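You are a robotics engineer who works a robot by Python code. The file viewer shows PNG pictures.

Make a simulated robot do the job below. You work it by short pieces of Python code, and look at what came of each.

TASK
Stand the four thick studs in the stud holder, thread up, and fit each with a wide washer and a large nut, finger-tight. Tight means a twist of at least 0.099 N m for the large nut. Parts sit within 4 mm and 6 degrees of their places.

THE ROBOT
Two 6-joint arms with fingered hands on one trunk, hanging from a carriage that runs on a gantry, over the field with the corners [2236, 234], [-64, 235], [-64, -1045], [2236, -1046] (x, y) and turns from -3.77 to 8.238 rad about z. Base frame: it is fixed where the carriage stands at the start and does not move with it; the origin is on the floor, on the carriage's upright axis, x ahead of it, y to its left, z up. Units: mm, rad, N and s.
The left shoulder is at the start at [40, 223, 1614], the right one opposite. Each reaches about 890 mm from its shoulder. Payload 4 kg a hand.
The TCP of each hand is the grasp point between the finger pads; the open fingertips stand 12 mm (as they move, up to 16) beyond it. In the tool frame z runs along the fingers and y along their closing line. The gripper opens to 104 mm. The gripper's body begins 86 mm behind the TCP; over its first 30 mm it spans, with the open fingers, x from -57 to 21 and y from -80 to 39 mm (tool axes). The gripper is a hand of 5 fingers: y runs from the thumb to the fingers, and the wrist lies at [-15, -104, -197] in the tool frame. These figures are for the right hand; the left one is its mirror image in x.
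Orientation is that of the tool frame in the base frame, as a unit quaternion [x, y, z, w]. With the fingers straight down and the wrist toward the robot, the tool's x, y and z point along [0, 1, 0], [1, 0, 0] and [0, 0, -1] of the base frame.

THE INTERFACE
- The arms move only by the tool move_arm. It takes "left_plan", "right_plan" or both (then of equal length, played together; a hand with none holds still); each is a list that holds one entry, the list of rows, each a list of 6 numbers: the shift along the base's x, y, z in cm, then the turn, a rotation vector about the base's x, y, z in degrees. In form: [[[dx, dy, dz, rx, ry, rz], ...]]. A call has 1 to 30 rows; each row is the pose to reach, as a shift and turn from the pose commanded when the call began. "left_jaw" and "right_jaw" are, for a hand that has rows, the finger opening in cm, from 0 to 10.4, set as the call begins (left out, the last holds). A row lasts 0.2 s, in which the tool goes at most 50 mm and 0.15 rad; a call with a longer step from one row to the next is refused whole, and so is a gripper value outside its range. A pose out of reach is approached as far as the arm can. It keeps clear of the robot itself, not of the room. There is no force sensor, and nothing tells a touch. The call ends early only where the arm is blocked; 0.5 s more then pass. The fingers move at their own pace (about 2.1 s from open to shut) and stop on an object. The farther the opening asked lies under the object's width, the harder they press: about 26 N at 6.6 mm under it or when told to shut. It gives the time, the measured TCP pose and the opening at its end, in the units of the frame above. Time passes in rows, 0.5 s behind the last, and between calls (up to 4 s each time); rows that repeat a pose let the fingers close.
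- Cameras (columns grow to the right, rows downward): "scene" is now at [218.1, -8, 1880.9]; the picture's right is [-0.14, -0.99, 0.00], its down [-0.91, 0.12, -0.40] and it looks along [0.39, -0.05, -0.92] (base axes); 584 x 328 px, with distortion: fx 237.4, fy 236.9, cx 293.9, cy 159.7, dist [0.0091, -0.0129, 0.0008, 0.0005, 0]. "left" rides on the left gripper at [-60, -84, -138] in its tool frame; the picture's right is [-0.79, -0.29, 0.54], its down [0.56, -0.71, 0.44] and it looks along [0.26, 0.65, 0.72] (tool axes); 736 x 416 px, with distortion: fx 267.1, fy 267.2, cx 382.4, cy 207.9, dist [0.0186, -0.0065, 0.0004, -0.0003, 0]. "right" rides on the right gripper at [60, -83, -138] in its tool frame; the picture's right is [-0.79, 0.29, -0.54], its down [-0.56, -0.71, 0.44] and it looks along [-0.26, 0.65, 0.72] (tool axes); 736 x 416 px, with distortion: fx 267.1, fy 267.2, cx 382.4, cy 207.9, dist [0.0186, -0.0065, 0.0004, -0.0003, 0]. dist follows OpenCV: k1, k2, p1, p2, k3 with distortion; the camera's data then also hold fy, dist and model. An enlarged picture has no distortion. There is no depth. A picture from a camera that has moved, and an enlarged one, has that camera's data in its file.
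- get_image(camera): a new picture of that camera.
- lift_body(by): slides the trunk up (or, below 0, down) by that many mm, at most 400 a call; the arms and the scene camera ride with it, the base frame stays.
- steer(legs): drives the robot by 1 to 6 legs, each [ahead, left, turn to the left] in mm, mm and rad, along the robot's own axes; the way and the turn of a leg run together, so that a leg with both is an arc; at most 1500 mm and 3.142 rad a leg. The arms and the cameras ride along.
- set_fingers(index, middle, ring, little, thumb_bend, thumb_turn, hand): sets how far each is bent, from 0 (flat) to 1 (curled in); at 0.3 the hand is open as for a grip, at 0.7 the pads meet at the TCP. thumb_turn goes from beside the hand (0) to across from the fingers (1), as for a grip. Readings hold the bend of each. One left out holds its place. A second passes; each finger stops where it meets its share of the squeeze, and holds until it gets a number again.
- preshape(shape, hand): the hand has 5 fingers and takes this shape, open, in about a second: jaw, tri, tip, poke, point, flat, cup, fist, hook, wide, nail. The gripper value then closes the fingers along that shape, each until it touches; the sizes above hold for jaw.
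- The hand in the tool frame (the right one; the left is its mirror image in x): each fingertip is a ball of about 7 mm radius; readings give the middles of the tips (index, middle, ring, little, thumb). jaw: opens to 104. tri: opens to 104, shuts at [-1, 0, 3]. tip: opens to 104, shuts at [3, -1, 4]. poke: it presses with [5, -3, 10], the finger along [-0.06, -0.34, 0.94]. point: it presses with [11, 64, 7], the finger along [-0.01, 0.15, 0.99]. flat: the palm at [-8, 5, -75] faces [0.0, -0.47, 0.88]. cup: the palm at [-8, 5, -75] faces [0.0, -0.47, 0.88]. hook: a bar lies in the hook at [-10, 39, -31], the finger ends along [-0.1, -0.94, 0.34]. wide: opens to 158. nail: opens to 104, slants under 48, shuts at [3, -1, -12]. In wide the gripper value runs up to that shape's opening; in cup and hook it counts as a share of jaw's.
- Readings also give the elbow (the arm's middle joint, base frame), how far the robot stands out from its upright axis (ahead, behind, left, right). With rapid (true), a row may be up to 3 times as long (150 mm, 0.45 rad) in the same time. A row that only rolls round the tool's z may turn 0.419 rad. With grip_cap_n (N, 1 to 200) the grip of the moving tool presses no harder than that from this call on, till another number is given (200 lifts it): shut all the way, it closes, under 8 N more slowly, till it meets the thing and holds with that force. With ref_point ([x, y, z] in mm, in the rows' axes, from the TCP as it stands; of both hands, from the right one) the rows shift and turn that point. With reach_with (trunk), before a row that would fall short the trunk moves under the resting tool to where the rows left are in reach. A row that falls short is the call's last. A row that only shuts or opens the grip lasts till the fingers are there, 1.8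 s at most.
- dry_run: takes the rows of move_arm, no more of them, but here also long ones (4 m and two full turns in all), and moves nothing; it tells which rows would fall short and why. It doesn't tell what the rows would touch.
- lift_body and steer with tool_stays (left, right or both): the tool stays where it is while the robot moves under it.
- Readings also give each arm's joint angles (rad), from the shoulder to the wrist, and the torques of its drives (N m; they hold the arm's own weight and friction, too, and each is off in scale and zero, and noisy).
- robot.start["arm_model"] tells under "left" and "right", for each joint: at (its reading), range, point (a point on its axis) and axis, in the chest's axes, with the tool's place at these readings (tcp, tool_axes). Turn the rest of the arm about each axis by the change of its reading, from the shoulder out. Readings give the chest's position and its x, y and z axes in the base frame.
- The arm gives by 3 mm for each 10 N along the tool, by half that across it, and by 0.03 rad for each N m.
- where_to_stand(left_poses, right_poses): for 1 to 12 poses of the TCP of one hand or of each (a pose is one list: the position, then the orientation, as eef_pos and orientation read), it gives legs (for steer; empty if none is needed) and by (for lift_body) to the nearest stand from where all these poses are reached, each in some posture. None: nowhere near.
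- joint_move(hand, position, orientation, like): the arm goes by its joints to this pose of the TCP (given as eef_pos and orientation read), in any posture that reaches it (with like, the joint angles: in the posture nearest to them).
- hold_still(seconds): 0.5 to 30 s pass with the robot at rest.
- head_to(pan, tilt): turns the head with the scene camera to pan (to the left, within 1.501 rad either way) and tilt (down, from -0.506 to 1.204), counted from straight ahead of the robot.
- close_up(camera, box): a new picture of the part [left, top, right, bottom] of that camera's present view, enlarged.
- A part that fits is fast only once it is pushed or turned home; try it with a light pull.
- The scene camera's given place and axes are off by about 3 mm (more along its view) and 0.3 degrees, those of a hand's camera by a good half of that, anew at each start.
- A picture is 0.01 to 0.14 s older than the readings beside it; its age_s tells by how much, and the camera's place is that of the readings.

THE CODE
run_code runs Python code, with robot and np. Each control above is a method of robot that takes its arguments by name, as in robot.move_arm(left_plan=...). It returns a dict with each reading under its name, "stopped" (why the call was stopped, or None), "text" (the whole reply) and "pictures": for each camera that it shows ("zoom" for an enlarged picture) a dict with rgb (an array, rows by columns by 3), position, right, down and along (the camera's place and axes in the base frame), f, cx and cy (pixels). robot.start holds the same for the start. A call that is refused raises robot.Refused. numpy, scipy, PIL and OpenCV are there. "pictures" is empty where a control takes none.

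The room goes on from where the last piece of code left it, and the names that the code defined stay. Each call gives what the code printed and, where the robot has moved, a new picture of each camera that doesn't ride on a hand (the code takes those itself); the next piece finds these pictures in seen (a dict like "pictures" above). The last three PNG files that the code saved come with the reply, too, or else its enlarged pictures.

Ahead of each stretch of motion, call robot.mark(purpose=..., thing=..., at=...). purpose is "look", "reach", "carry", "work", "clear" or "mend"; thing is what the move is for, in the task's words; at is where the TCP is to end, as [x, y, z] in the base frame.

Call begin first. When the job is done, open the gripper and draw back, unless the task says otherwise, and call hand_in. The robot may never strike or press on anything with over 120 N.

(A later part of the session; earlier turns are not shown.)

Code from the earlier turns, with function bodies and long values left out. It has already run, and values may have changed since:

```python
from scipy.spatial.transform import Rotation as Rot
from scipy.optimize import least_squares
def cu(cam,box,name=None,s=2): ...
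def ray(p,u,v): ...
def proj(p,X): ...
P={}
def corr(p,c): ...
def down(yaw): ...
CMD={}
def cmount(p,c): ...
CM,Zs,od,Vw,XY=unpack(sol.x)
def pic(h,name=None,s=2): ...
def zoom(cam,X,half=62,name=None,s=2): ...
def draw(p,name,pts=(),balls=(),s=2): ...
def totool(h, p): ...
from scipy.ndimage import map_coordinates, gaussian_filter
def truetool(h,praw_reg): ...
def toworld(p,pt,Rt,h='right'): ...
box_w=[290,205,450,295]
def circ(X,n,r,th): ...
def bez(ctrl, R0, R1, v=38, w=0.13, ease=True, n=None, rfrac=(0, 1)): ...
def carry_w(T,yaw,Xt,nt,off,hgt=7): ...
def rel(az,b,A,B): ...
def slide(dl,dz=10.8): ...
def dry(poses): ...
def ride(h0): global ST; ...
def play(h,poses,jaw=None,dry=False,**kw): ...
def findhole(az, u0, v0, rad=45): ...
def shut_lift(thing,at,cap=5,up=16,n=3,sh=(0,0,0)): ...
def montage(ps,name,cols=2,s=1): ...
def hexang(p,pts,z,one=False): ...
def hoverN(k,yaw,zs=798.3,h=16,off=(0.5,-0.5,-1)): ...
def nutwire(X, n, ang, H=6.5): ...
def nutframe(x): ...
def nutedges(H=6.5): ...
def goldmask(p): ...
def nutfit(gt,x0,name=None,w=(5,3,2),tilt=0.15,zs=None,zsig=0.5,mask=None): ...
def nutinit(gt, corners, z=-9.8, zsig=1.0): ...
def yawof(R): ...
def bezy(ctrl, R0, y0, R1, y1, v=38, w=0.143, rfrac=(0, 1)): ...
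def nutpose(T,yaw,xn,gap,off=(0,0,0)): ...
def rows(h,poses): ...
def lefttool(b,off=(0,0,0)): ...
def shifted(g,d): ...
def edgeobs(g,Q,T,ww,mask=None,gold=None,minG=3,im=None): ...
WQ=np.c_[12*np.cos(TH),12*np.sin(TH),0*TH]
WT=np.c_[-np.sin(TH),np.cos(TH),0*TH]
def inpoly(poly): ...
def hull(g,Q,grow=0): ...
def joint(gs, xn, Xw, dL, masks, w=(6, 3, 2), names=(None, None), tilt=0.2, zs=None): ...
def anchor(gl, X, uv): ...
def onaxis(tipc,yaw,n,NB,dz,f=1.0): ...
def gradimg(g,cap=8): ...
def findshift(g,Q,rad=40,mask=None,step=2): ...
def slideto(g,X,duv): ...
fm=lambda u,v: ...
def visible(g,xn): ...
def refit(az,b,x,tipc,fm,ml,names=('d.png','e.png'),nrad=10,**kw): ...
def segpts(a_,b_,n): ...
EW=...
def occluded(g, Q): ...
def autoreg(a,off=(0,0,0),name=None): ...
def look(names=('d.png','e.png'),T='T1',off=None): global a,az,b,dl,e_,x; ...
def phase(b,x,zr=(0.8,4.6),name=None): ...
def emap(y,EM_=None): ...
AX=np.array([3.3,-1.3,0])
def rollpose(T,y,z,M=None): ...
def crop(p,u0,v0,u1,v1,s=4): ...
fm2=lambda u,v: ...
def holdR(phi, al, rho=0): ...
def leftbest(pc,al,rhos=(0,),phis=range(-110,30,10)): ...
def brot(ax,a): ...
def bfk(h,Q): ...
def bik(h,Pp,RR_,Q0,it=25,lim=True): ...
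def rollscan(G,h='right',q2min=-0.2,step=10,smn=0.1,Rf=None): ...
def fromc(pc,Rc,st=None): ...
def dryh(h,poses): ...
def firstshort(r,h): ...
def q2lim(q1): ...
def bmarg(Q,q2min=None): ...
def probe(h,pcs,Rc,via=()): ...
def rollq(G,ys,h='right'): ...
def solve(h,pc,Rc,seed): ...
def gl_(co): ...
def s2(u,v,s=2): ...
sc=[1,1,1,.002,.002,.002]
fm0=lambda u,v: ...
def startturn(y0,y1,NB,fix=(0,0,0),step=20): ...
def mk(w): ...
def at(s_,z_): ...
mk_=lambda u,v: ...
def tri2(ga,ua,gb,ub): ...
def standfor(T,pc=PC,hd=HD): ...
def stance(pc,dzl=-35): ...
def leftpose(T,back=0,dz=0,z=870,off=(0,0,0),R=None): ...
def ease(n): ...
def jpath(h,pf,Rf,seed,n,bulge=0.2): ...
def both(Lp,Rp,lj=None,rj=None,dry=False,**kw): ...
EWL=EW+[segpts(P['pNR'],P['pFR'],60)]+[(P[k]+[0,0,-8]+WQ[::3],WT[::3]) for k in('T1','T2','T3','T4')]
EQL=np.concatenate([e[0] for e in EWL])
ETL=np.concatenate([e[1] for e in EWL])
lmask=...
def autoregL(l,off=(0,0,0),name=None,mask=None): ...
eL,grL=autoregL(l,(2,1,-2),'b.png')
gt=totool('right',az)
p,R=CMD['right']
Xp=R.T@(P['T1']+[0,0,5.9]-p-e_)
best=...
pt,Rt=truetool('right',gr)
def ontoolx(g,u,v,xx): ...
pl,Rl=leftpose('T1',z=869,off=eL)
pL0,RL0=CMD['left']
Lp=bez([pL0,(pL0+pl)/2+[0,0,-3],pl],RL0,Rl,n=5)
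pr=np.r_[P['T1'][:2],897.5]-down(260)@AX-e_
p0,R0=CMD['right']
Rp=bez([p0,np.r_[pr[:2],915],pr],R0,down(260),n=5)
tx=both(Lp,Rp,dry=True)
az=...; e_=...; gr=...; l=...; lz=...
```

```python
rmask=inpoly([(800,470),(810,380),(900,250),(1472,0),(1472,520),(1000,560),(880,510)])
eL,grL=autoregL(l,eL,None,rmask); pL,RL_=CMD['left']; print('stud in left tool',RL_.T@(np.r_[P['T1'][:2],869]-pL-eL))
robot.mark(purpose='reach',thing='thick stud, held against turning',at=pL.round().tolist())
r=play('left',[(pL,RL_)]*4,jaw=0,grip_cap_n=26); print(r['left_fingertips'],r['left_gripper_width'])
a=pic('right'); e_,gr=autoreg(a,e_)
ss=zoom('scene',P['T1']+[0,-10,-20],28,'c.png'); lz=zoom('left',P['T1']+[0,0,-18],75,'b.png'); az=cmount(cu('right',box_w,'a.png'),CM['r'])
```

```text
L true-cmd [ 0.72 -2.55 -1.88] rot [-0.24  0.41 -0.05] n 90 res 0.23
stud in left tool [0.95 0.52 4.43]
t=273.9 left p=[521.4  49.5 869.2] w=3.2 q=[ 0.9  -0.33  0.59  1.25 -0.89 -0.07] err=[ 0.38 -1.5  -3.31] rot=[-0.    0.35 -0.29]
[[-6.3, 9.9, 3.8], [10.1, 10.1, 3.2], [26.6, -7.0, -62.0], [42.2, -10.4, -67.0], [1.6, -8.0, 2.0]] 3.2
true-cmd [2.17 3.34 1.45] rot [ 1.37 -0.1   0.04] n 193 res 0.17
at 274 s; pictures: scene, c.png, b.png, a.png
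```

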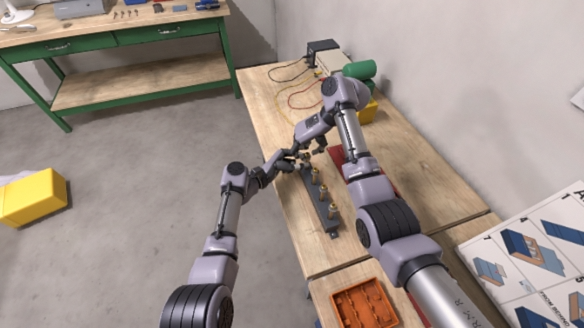

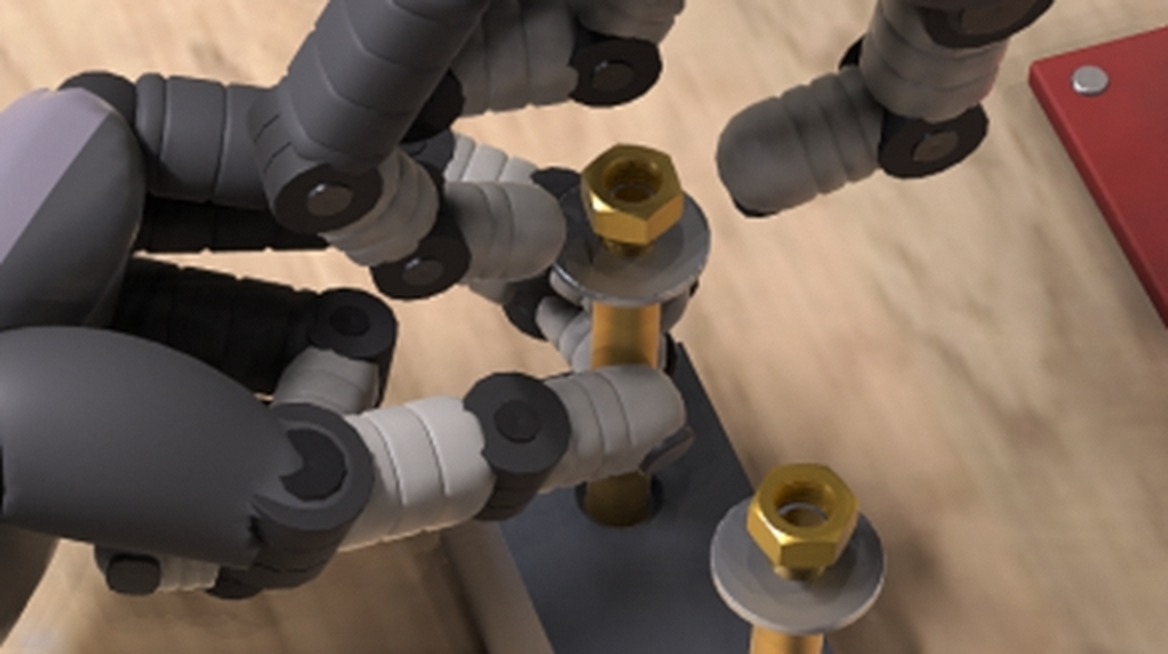

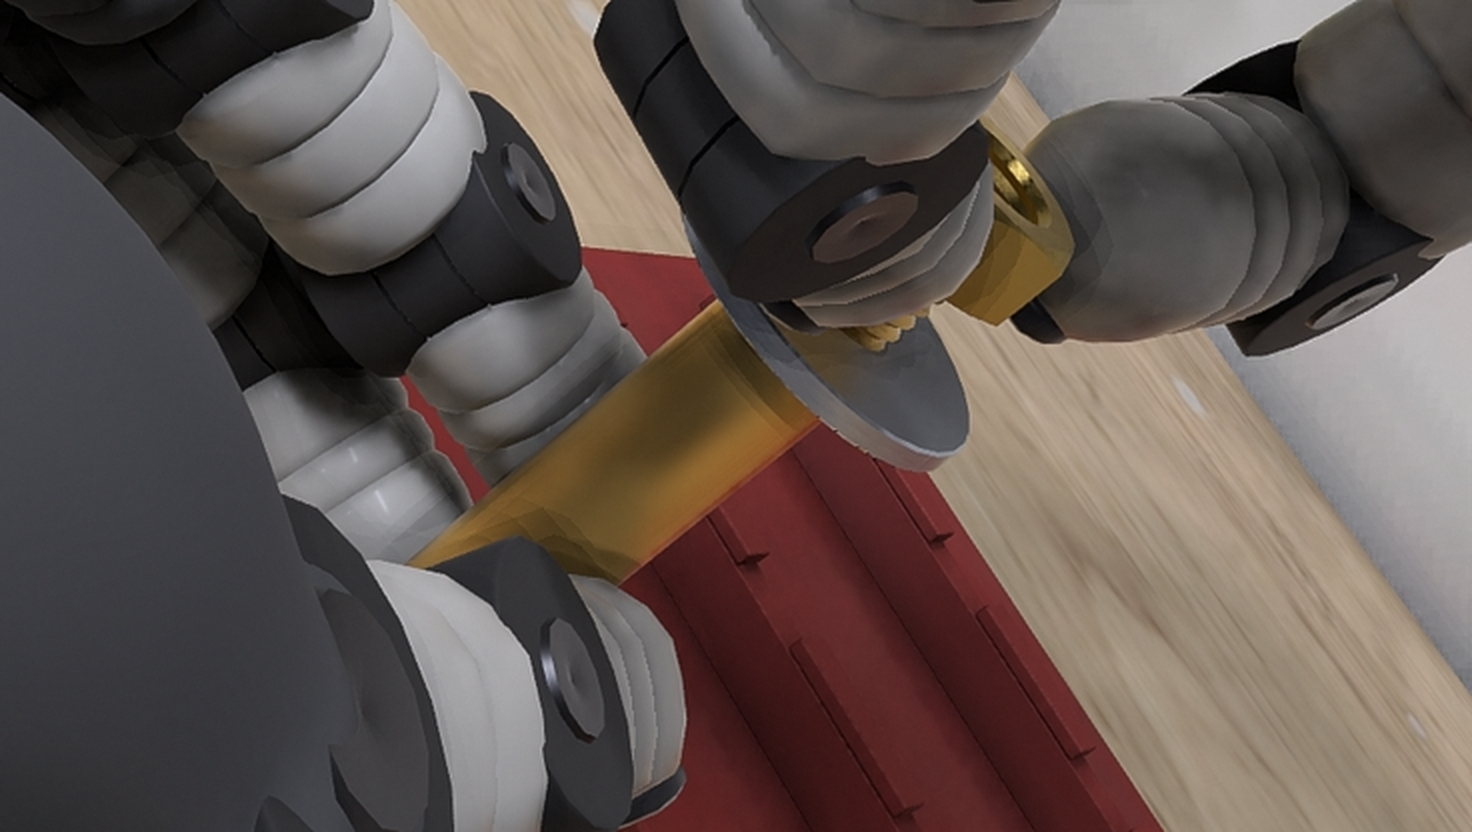

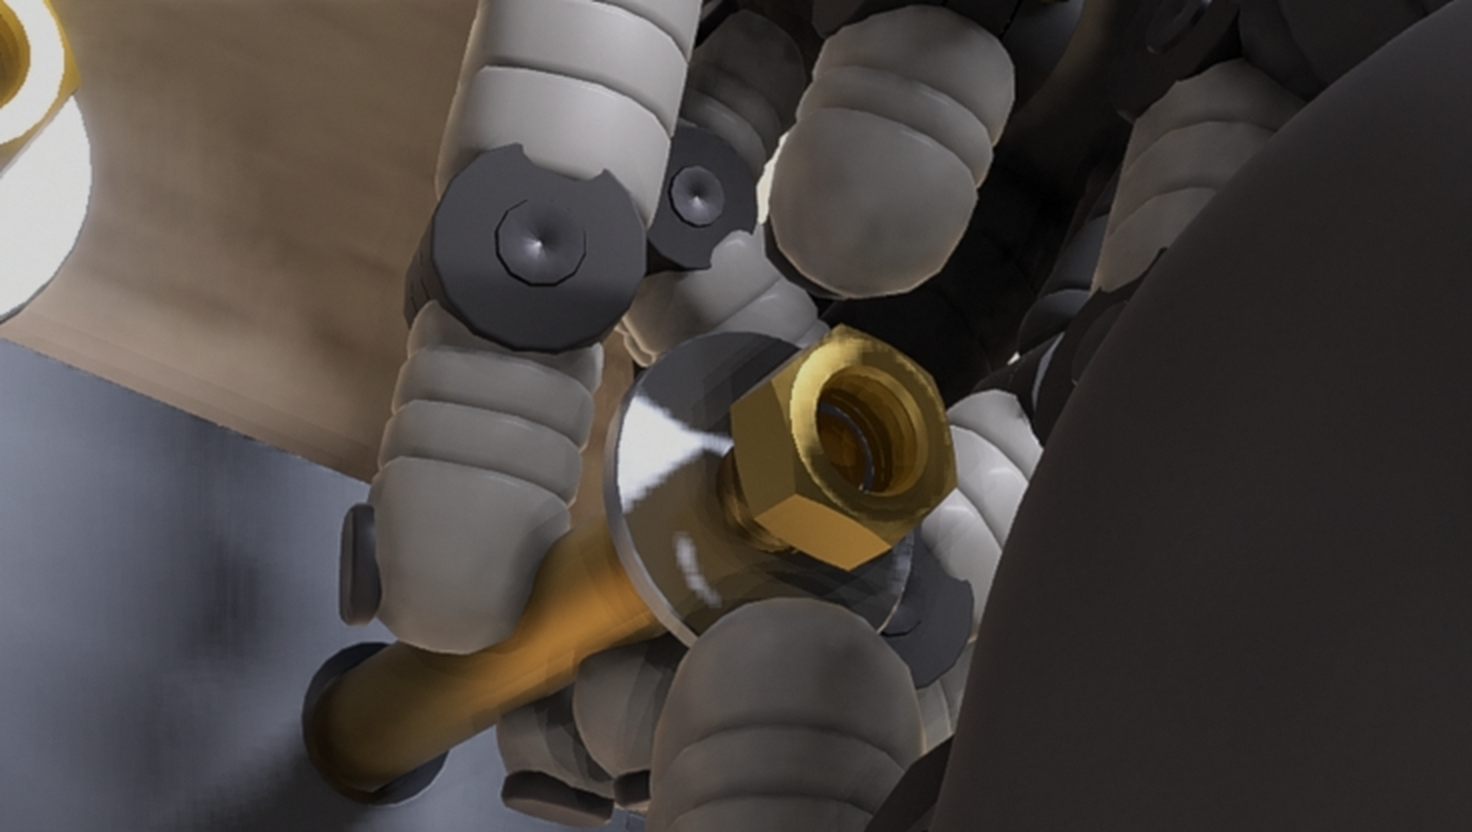

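```python
def goldmask(p):
    im=p['rgb'].astype(float); return (im[...,0]-im[...,2])/(im[...,0]+1)>0.42
def nutfind(gt,Xp,c0s,mask,rad=30,zsig=0.5,name=None):
    best=None; G_=gradimg(gt)
    for c0_ in c0s:
        xs=np.r_[Xp,0,0,np.radians(c0_)]; xs[:3]=slideto(gt,Xp,findshift(gt,visible(gt,xs),rad,mask,1)); q_=proj(gt,visible(gt,xs)); q_=q_[[not mask(*(w*2+0.5)) for w in q_]]
        s_=map_coordinates(G_,[q_[:,1],q_[:,0]],order=1).mean()
        if best is None or s_>best[0]: best=(s_,xs)
    return nutfit(gt,best[1],name,zs=Xp[2],zsig=zsig,tilt=0.02,w=(3,2,2),mask=mask)
gt=totool('right',az); p,R=CMD['right']; Xp=R.T@(P['T1']+[0,0,5.9]-p-e_); print(Xp)
xh=nutfind(gt,Xp,range(-30,25,5),fm2,rad=44)
b=zoom('left',P['T1']+[0,0,0],45)
x,dl=refit(az,b,np.r_[xh,np.zeros(6)],p+R@xh[:3]-[0,0,5.9],fm2,None,nrad=2,tilt=0.02)
```

```text
[  3.44  -0.67 -13.29]
nut [  2.95   2.12 -13.63] tilt deg [-0.38  0.83] corner -4.5 n 226 res 0.2
depth 0.0 [np.float64(0.4), np.float64(0.4), np.float64(0.5), np.float64(0.7), np.float64(0.7), np.float64(0.9), np.float64(1.1), np.float64(1.3), np.float64(1.1), np.float64(0.8), np.float64(0.6), np.float64(0.7), np.float64(0.8), np.float64(0.8), np.float64(0.7)]
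nut [  3.     2.06 -13.72] tilt [-0.   1.1] corner -4.3 | washer [ 2.26  2.72 -0.01] dL [-2.2   1.84  0.61] n [236, 34, 50, 36] res 0.21
  world: tip - nut bottom [-0.87 -0.64  0.79]  nut tilt [-0.2 -1.1]
at 274 s; pictures: d.png, e.png
```

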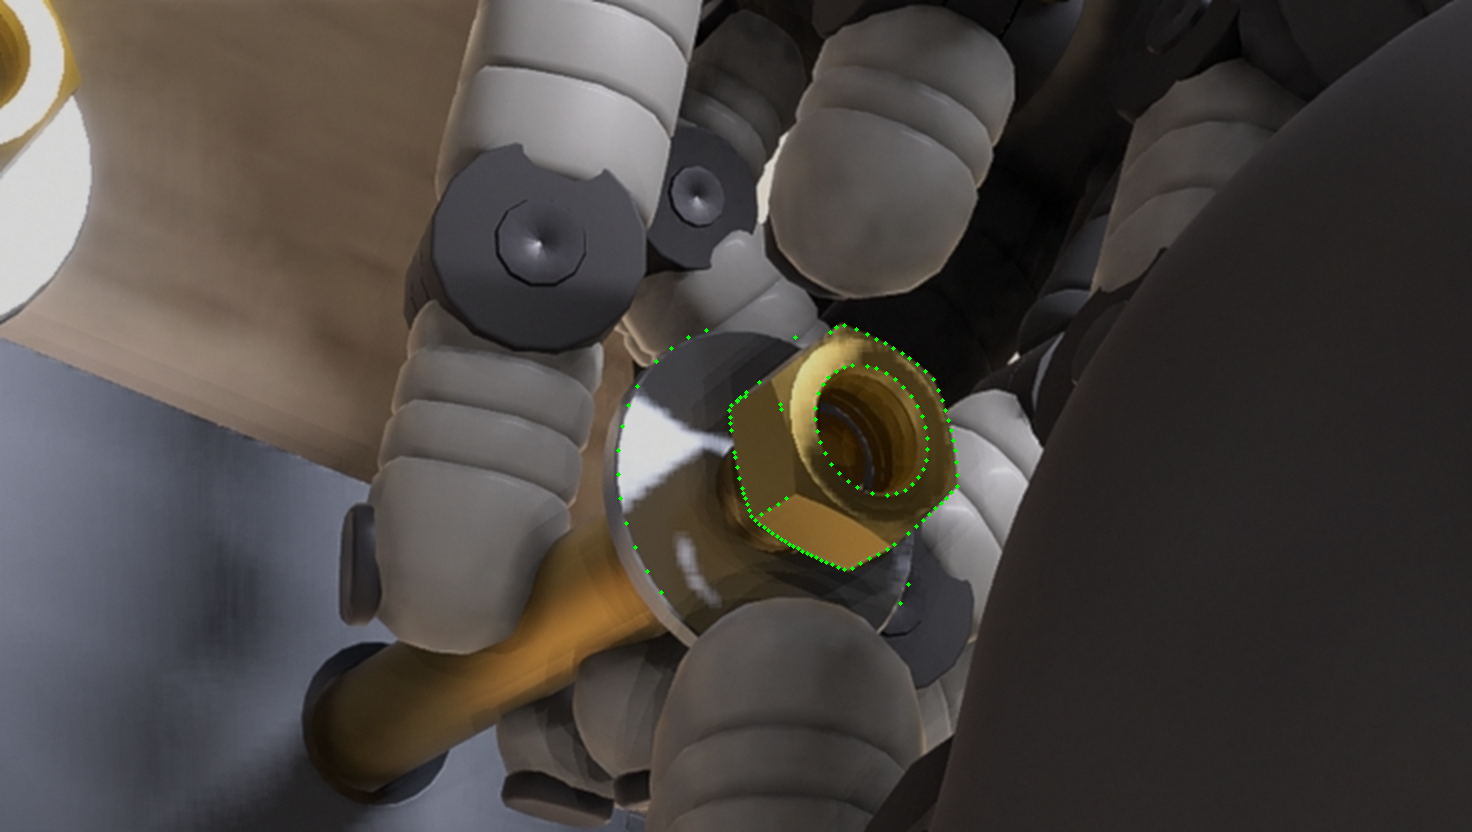

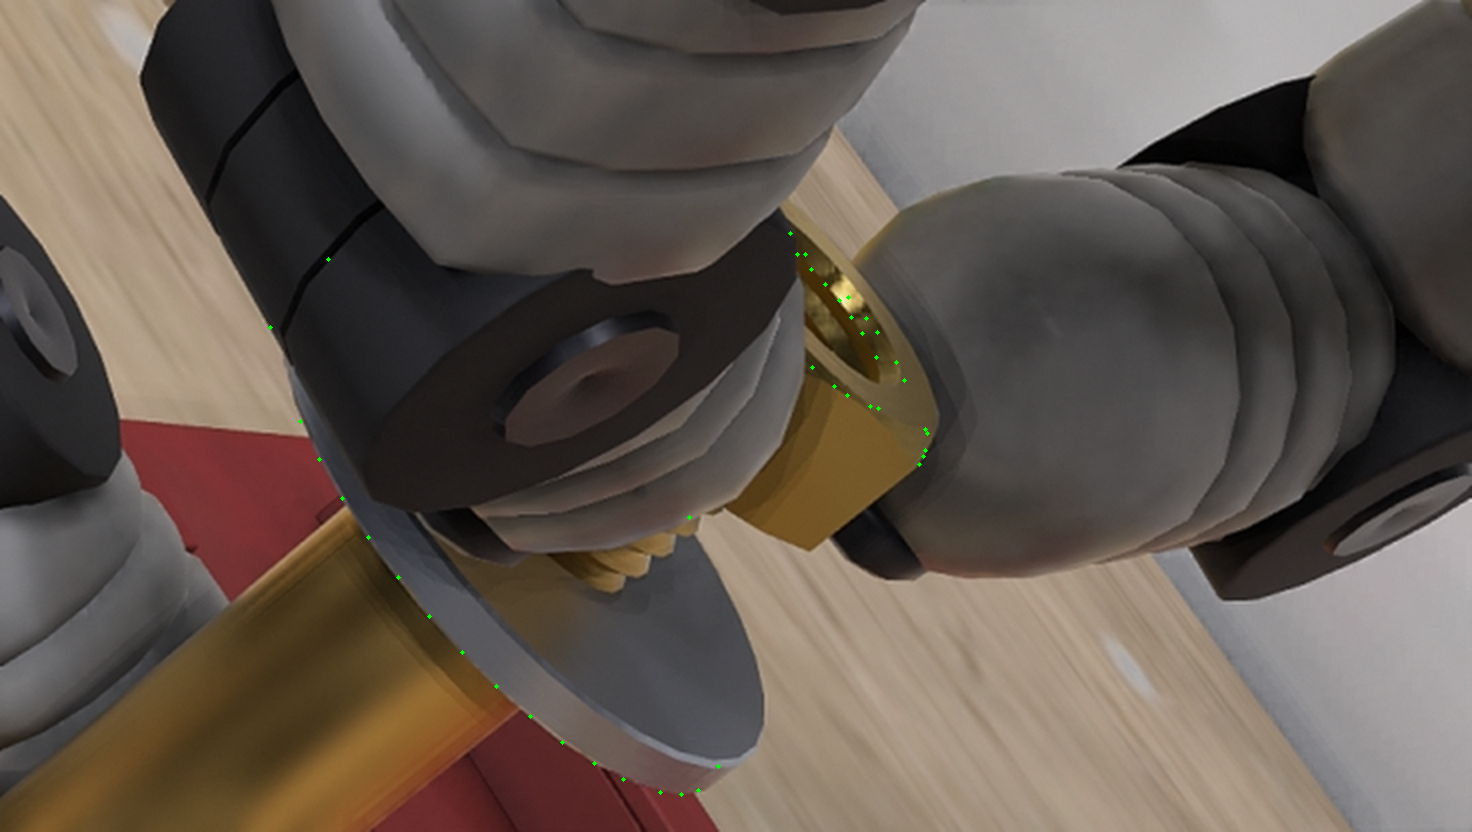

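```python
LS=[((-6,10,3),9),((-7,22,-12),10),((-9,33,-35),11),((-11,33,-60),12),((10,10,3),9),((10,22,-10),10),((10,35,-33),11),((1,-8,2),11),((0,-18,-15),12),((0,-24,-28),12),((0,-28,-42),14),((0,-35,-70),24),((27,20,-35),13),((27,0,-45),13),((44,15,-45),13),((42,-8,-62),11),((15,0,-85),47),((15,-60,-140),52),((15,-104,-197),58),((-60,-84,-138),26)]
_occ0=occluded
def occluded(g,Q):
    occ=_occ0(g,Q); pL,RL_=CMD['left']; o=g['position']; D=Q-o; L_=np.linalg.norm(D,axis=1); U=D/L_[:,None]
    if np.linalg.norm(o-pL-RL_@[-60,-84,-138])<20: return occ
    for c_,r_ in LS:
        w=pL+RL_@np.array(c_,float)-o; t_=np.clip(U@w,0,L_); occ|=np.linalg.norm(w-U*t_[:,None],axis=1)<r_+2
    return occ
e_,gr=autoreg(a,e_)
AXP=np.array([3.7,-0.9,0])
p,R=CMD['right']; NC=p+R@np.r_[xh[:2],0]; NW=(NC+e_)[:2]; print('nut world',NW)
EM2={260:e_.copy()}
def rp(y,z,M=None): R=down(y); return np.r_[NW,z]-R@AXP-emap(y,M or EM2),R
robot.mark(purpose='work',thing='large nut, run down the thick stud',at=[522,52,895])
r=play('right',[rp(253,896.3)])
poses=[rp(253,896.3),rp(253,896.2),rp(243,896.0),rp(222,895.8),rp(200,895.6)]
r=play('right',poses,jaw=0,grip_cap_n=8); print(r['right_fingertips'][0],r['right_fingertips'][4])
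def peek(off=None,names=('a.png','b.png','c.png'),T='T1'):
    global a,e_,gr,az,b,ss
    a=pic('right'); e_,gr=autoreg(a,e_ if off is None else off); az=cmount(cu('right',box_w,names[0]),CM['r']); b=zoom('left',P[T]+[0,0,-2],45,names[1]); ss=zoom('scene',P[T]+[0,-5,-10],20,names[2])
peek()
```

```text
true-cmd [2.15 3.25 1.49] rot [ 1.46 -0.12  0.04] n 190 res 0.16
nut world [521.51  49.89]
t=274.7 right p=[516.8  50.2 898. ] w=24.2 q=[ 1.02  0.03  1.02  0.67 -1.81 -1.11] err=[1.24 3.34 3.19] rot=[ 0.1  -0.13 -0.14]
t=277.2 right p=[516.6  51.9 897.1] w=6.2 q=[ 0.76 -0.1   1.46  0.15 -1.6  -0.31] err=[-0.65  2.09  2.99] rot=[-0.31  0.36 -0.05]
[7.0, 7.4, -11.7] [-0.7, -14.5, -12.9]
true-cmd [ 3.11  2.76 -3.15] rot [0.04 0.14 0.67] n 92 res 0.19
at 277 s; pictures: scene, a.png, b.png, c.png
```

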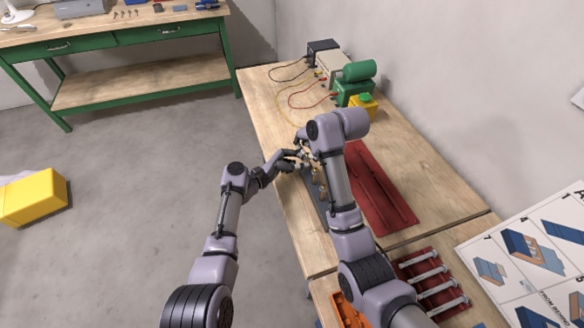

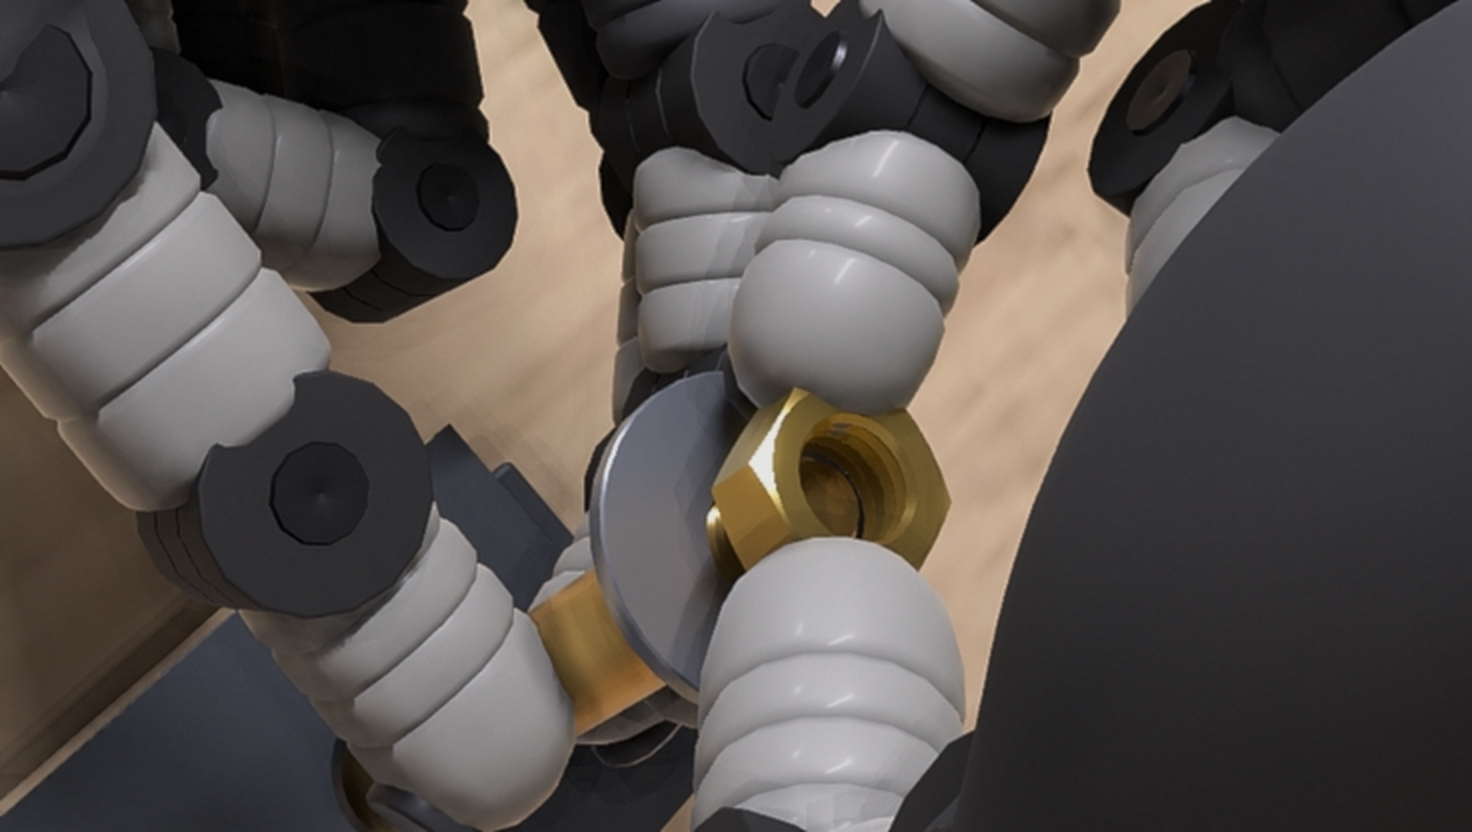

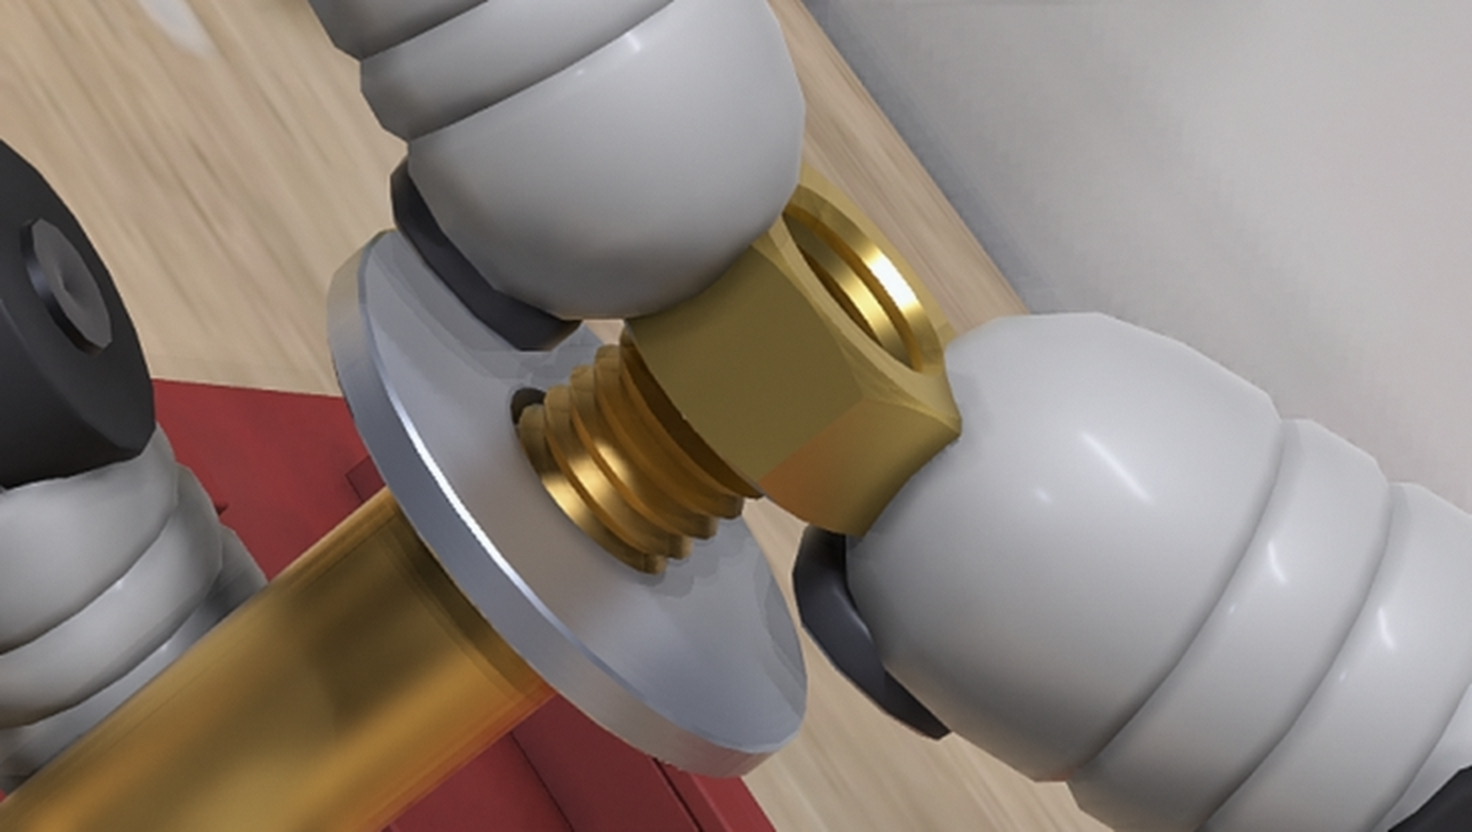

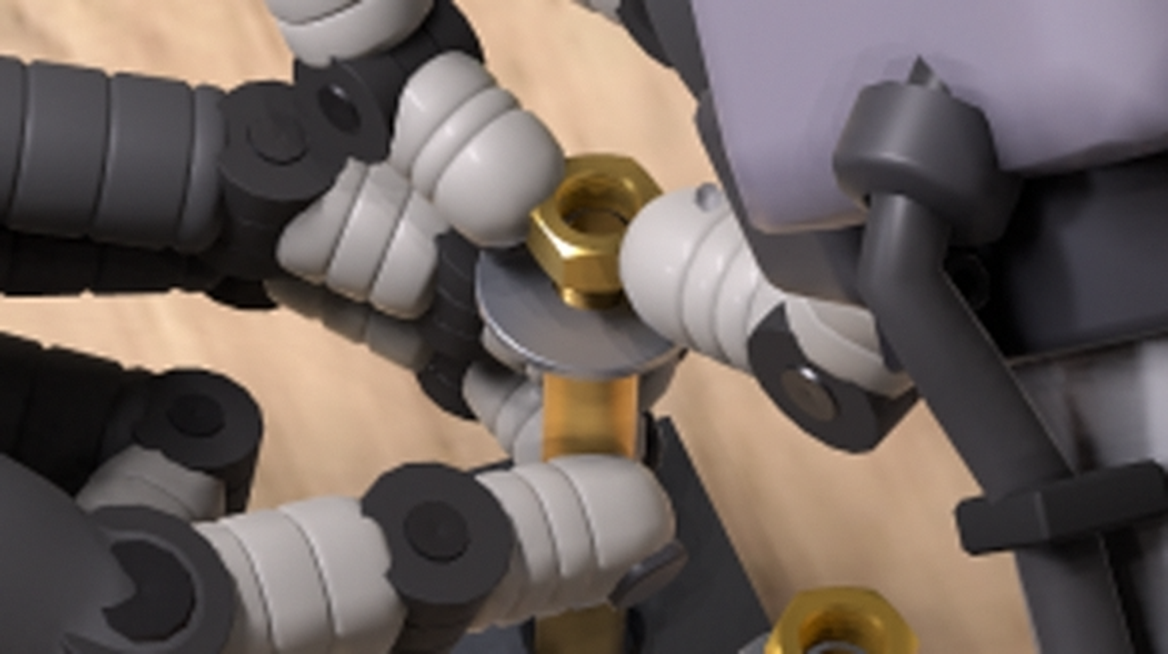

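```python
gt=totool('right',az); p,R=CMD['right']
xh=nutfind(gt,np.array([3.7,-1.5,-13.0]),range(-35,0,5),fm,rad=24)
gl=lefttool(b); Xw=xh[:3]+[0,0,13.7]
x,dl=joint([gt,gl],xh,Xw,anchor(gl,Xw,(588,492)),[fm,None],names=('d.png','e.png'),w=(7,4,3,2),tilt=0.05)
print('phase'); ph0=phase(b,x)
```

```text
nut [  2.55  -1.38 -13.23] tilt deg [ 1.98 -0.28] corner -21.5 n 111 res 0.16
nut [  2.72  -1.62 -13.61] tilt [2. 0.] corner -21.5 | washer [ 2.39 -1.37  0.67] dL [2.62 3.43 2.52] n [115, 32, 37, 39] res 0.21
  world: tip - nut bottom [-0.28  0.01  0.22]  nut tilt [ 0.7 -1.9]
phase
  thread phase -146 amp 0.027
at 277 s; pictures: d.png, e.png
```

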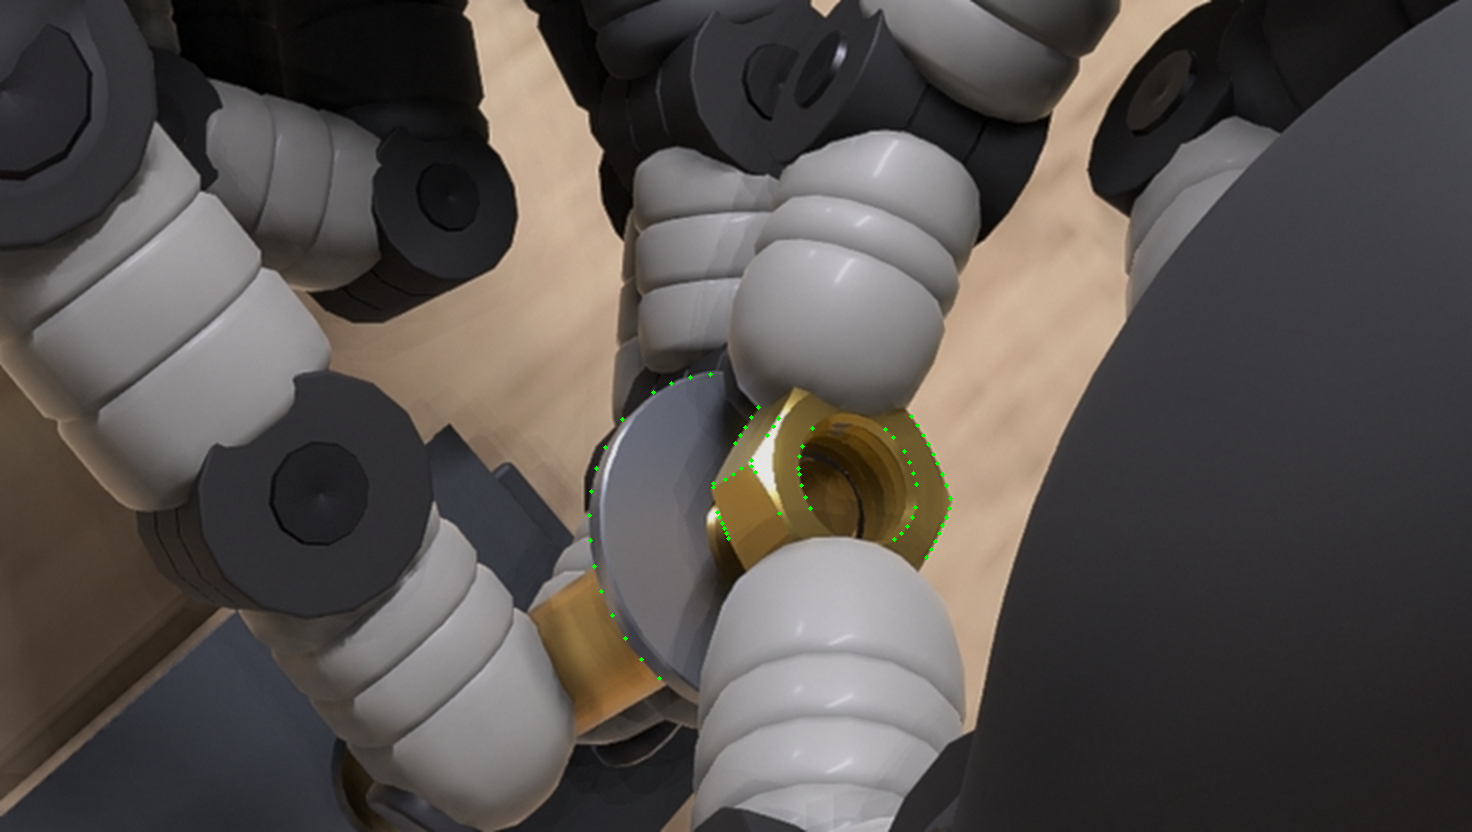

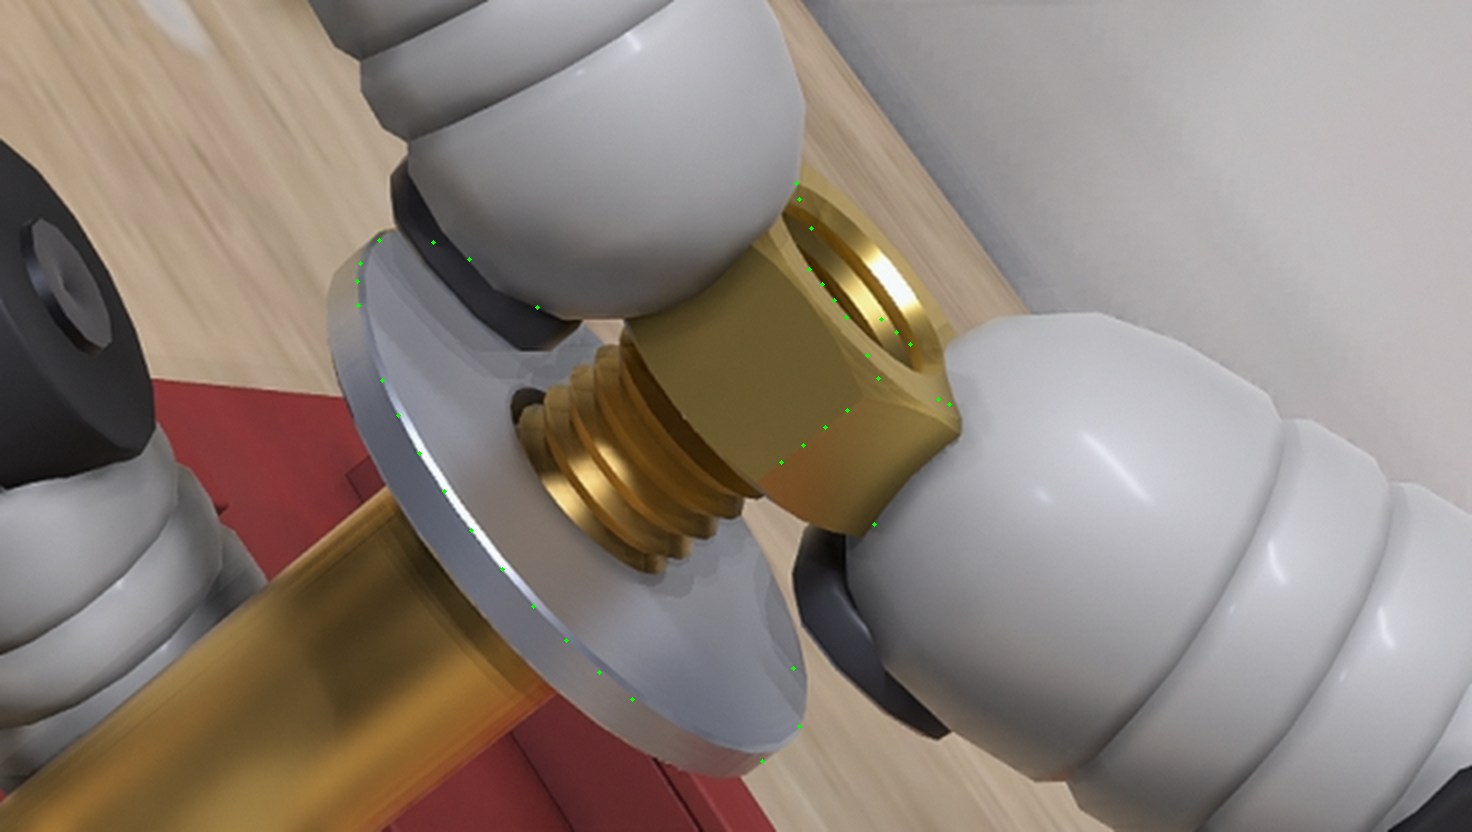

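```python
def wash(b,name=None,T='T1',X0=None):
    # washer top ring in the left picture (world axes of the left readings); depth held at the stud
    X0=P[T]+[0,0,-8] if X0 is None else X0; G_=gradimg(b,6); e=X0-b['position']; e/=np.linalg.norm(e); hz=np.cross(e,[0,0,1]); hz/=np.linalg.norm(hz); ez=np.cross(hz,e)
    fr=np.array([-e[0],-e[1],0]); fr/=np.linalg.norm(fr); nearm=(WQ@fr>-2)
    Q=np.r_[WQ[nearm],WQ[WQ@fr>1]+[0,0,-2]]; uv=proj(b,X0+Q); best=(0,0,0)
    s_=np.linalg.norm(proj(b,X0+hz)[0]-proj(b,X0)[0]); du=proj(b,X0+hz)[0]-proj(b,X0)[0]; dv=proj(b,X0+ez)[0]-proj(b,X0)[0]
    A_,B_=np.meshgrid(np.arange(-5,5.01,0.1),np.arange(-4,4.01,0.1)); pts=uv[None,None]+A_[...,None,None]*du+B_[...,None,None]*dv
    S=map_coordinates(G_,[pts[...,1],pts[...,0]],order=1).mean(-1); j,i=np.unravel_index(S.argmax(),S.shape); X=X0+A_[j,i]*hz+B_[j,i]*ez
    if name: draw(b,name,pts=X+Q)
    return X,round(A_[j,i],1),round(B_[j,i],1)
W200=wash(b); print(W200)
EM2={260:np.array([2.15,3.25,1.5]),200:np.array([1.2,2.6,1.7])}
AXP=np.array([3.2,-1.5,0]); p,R=CMD['right']
NW=(p+EM2[200]+R@np.r_[x[:2],0])[:2]; print(NW)
r=play('right',[rp(180,895.6),rp(160,895.5),rp(140,895.4)]); print(r['right_fingertips'][0],r['right_fingertips'][4])
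peek(off=(1.2,2.6,1.7)); print(wash(b,'b.png'))
xh=nutfind(totool('right',az),np.array([3.2,-1.5,-13.3]),range(-35,0,5),fm,rad=30)
```

```text
(array([521.35,  52.29, 896.11]), np.float64(-1.2), np.float64(-0.1))
[520.91  50.41]
t=278.3 right p=[520.4  53.2 897.1] w=6.2 q=[ 0.75 -0.31  1.29 -0.67 -1.54  0.65] err=[-0.21  1.98  3.4 ] rot=[-0.14  0.57 -0.05]
[7.0, 7.4, -11.7] [-0.7, -14.5, -12.9]
true-cmd [ 2.79  2.22 -0.17] rot [-0.27  0.11 -0.14] n 66 res 0.2
(array([521.98,  52.3 , 895.63]), np.float64(-0.6), np.float64(-0.6))
nut [  2.53  -0.95 -13.32] tilt deg [ 2.18 -1.56] corner -22.1 n 110 res 0.18
at 278 s; pictures: scene, a.png, c.png, b.png
```

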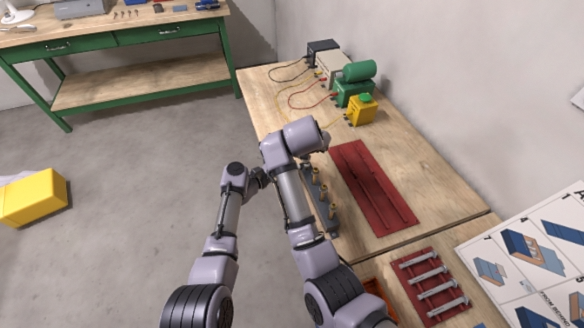

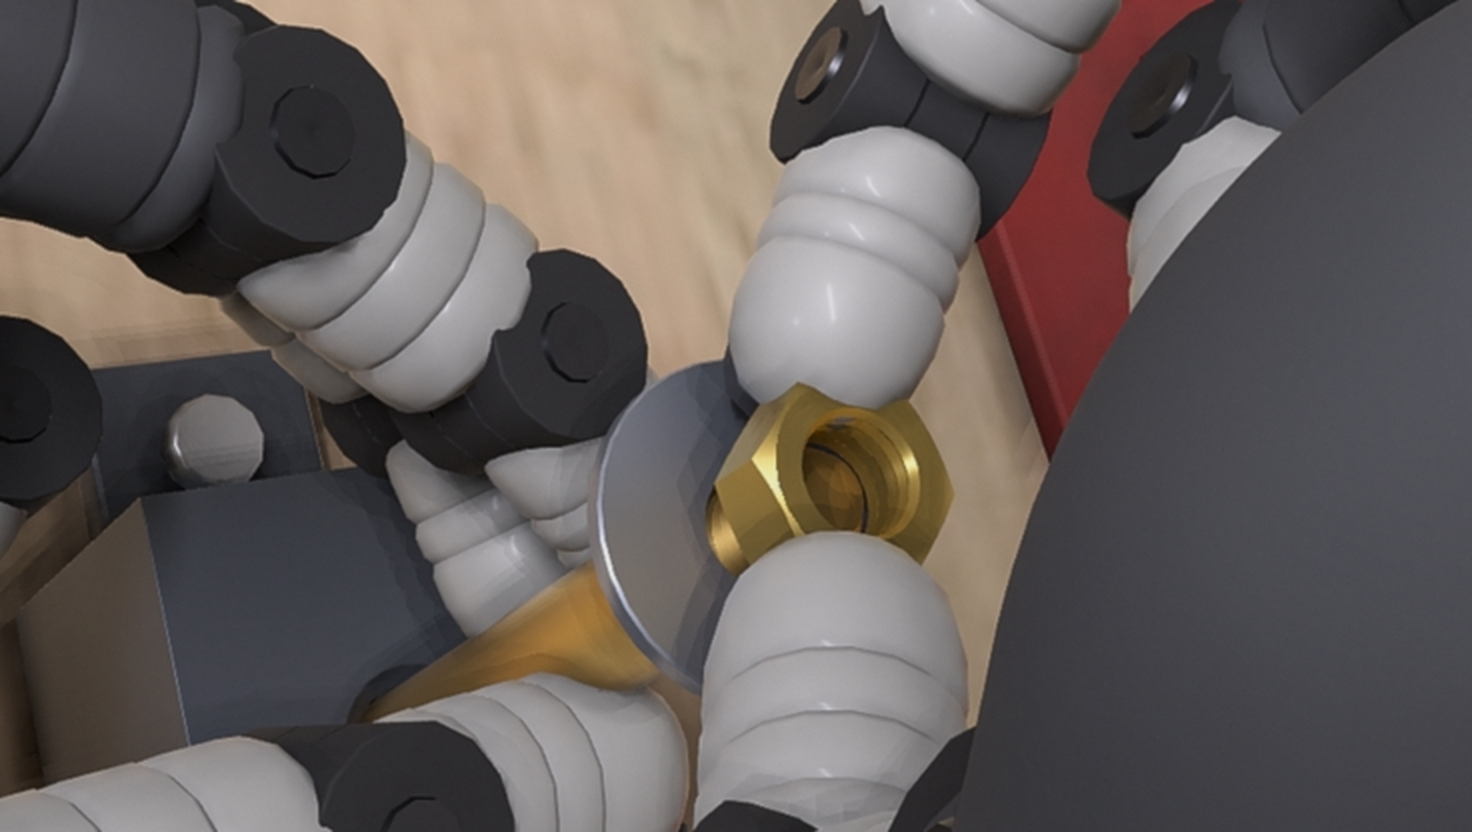

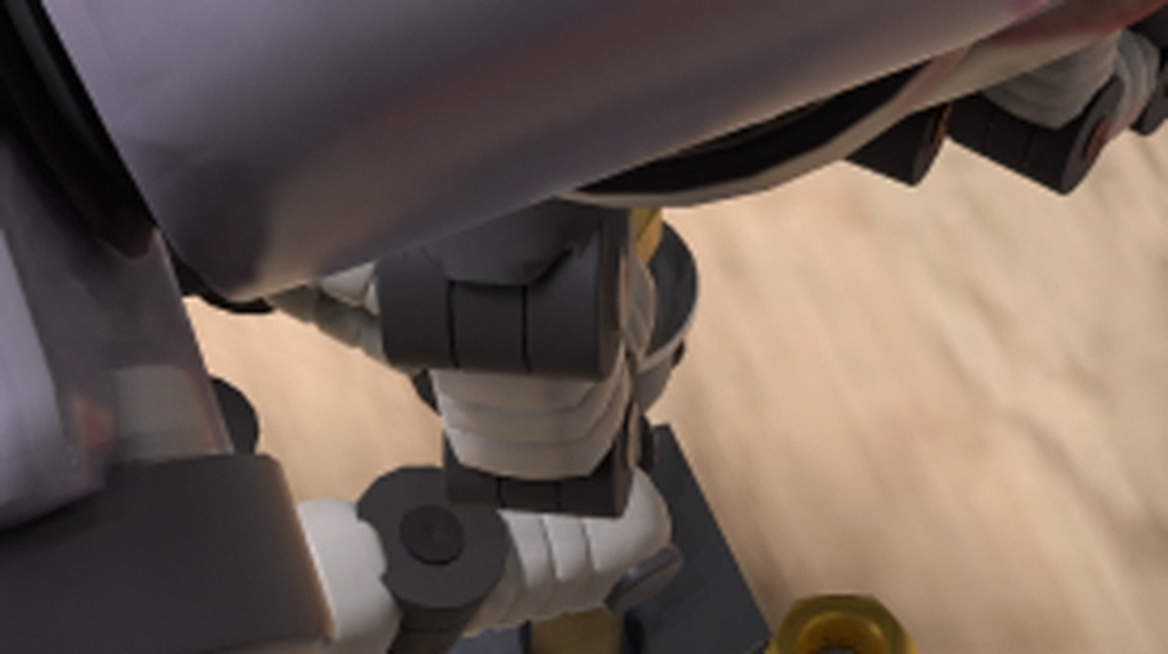

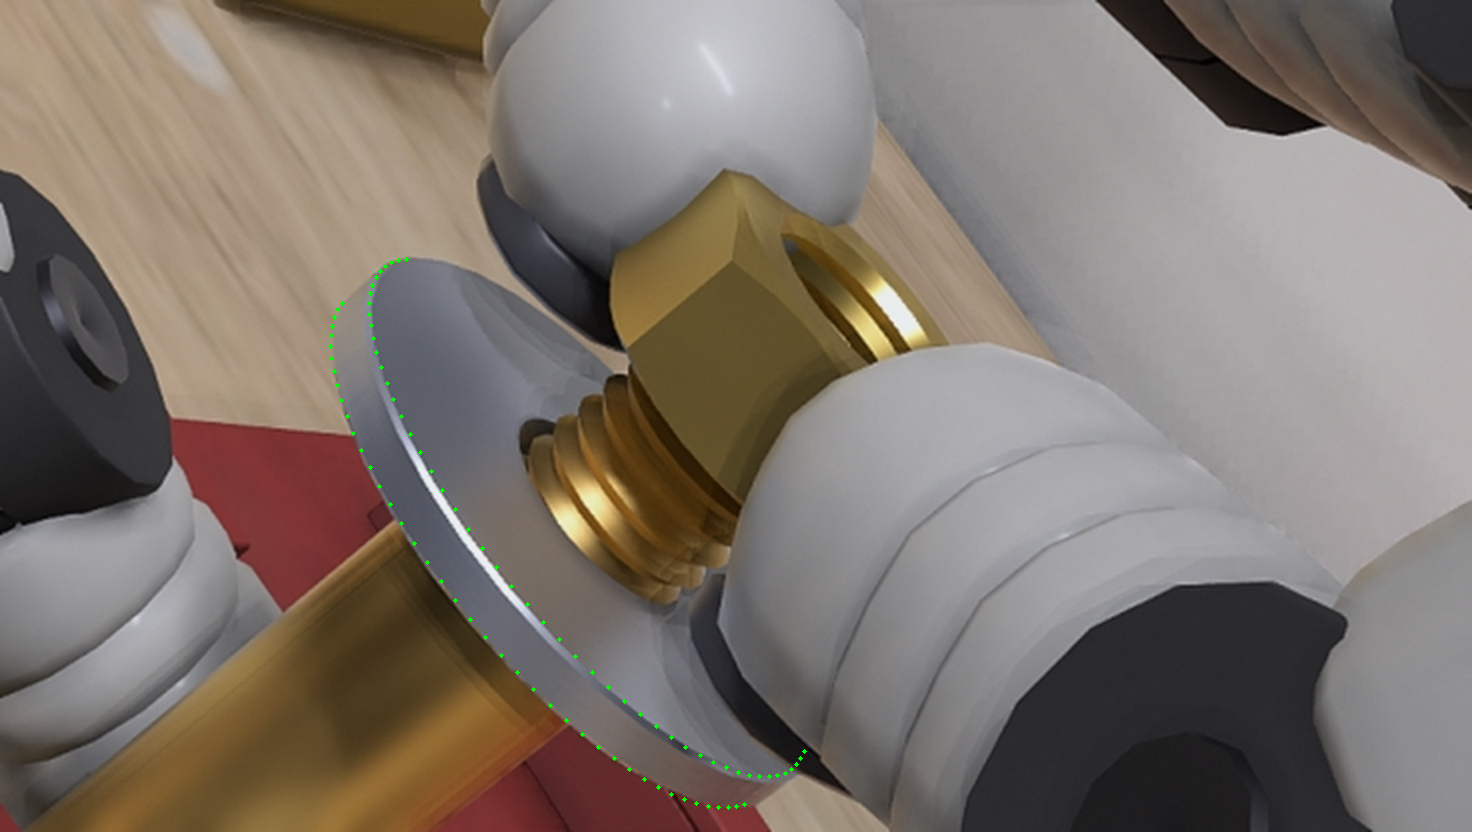

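```python
def lview(T='T1',name=None,half=45):
    pL,RL_=CMD['left']; full=toworld(pic('left'),pL+eL,RL_,'left'); u,v=proj(full,P[T]+[0,0,-2])[0]; hh=half*416/736
    z_=cmount(cu('left',[round(u-half),round(v-hh),round(u+half),round(v+hh)],name),CM['l']); return toworld(z_,pL+eL,RL_,'left')
b=lview(); print(wash(b))
r=play('right',[rp(120,895.3),rp(100,895.2),rp(82,895.1)]); print(r['right_fingertips'][0],r['right_fingertips'][4])
az=cmount(cu('right',box_w,'a.png'),CM['r']); b=lview(); print(wash(b,'b.png'))
xh=nutfind(totool('right',az),np.array([3.2,-1.5,-13.3]),range(-35,0,5),fm,rad=30)
```

```text
(array([521.47,  52.63, 896.96]), np.float64(-1.0), np.float64(0.8))
t=279.5 right p=[523.9  51.7 895.7] w=6.9 q=[ 1.09 -0.31  0.59 -0.78 -1.88  1.77] err=[0.82 2.85 2.3 ] rot=[-0.11  0.01 -0.02]
[6.3, 8.1, -11.9] [0.3, -14.9, -13.8]
(array([521.2 ,  52.48, 896.77]), np.float64(-1.3), np.float64(0.6))
nut [  2.78  -0.67 -13.58] tilt deg [ 0.86 -2.13] corner -19.7 n 99 res 0.19
at 279 s; pictures: scene, a.png, b.png
```

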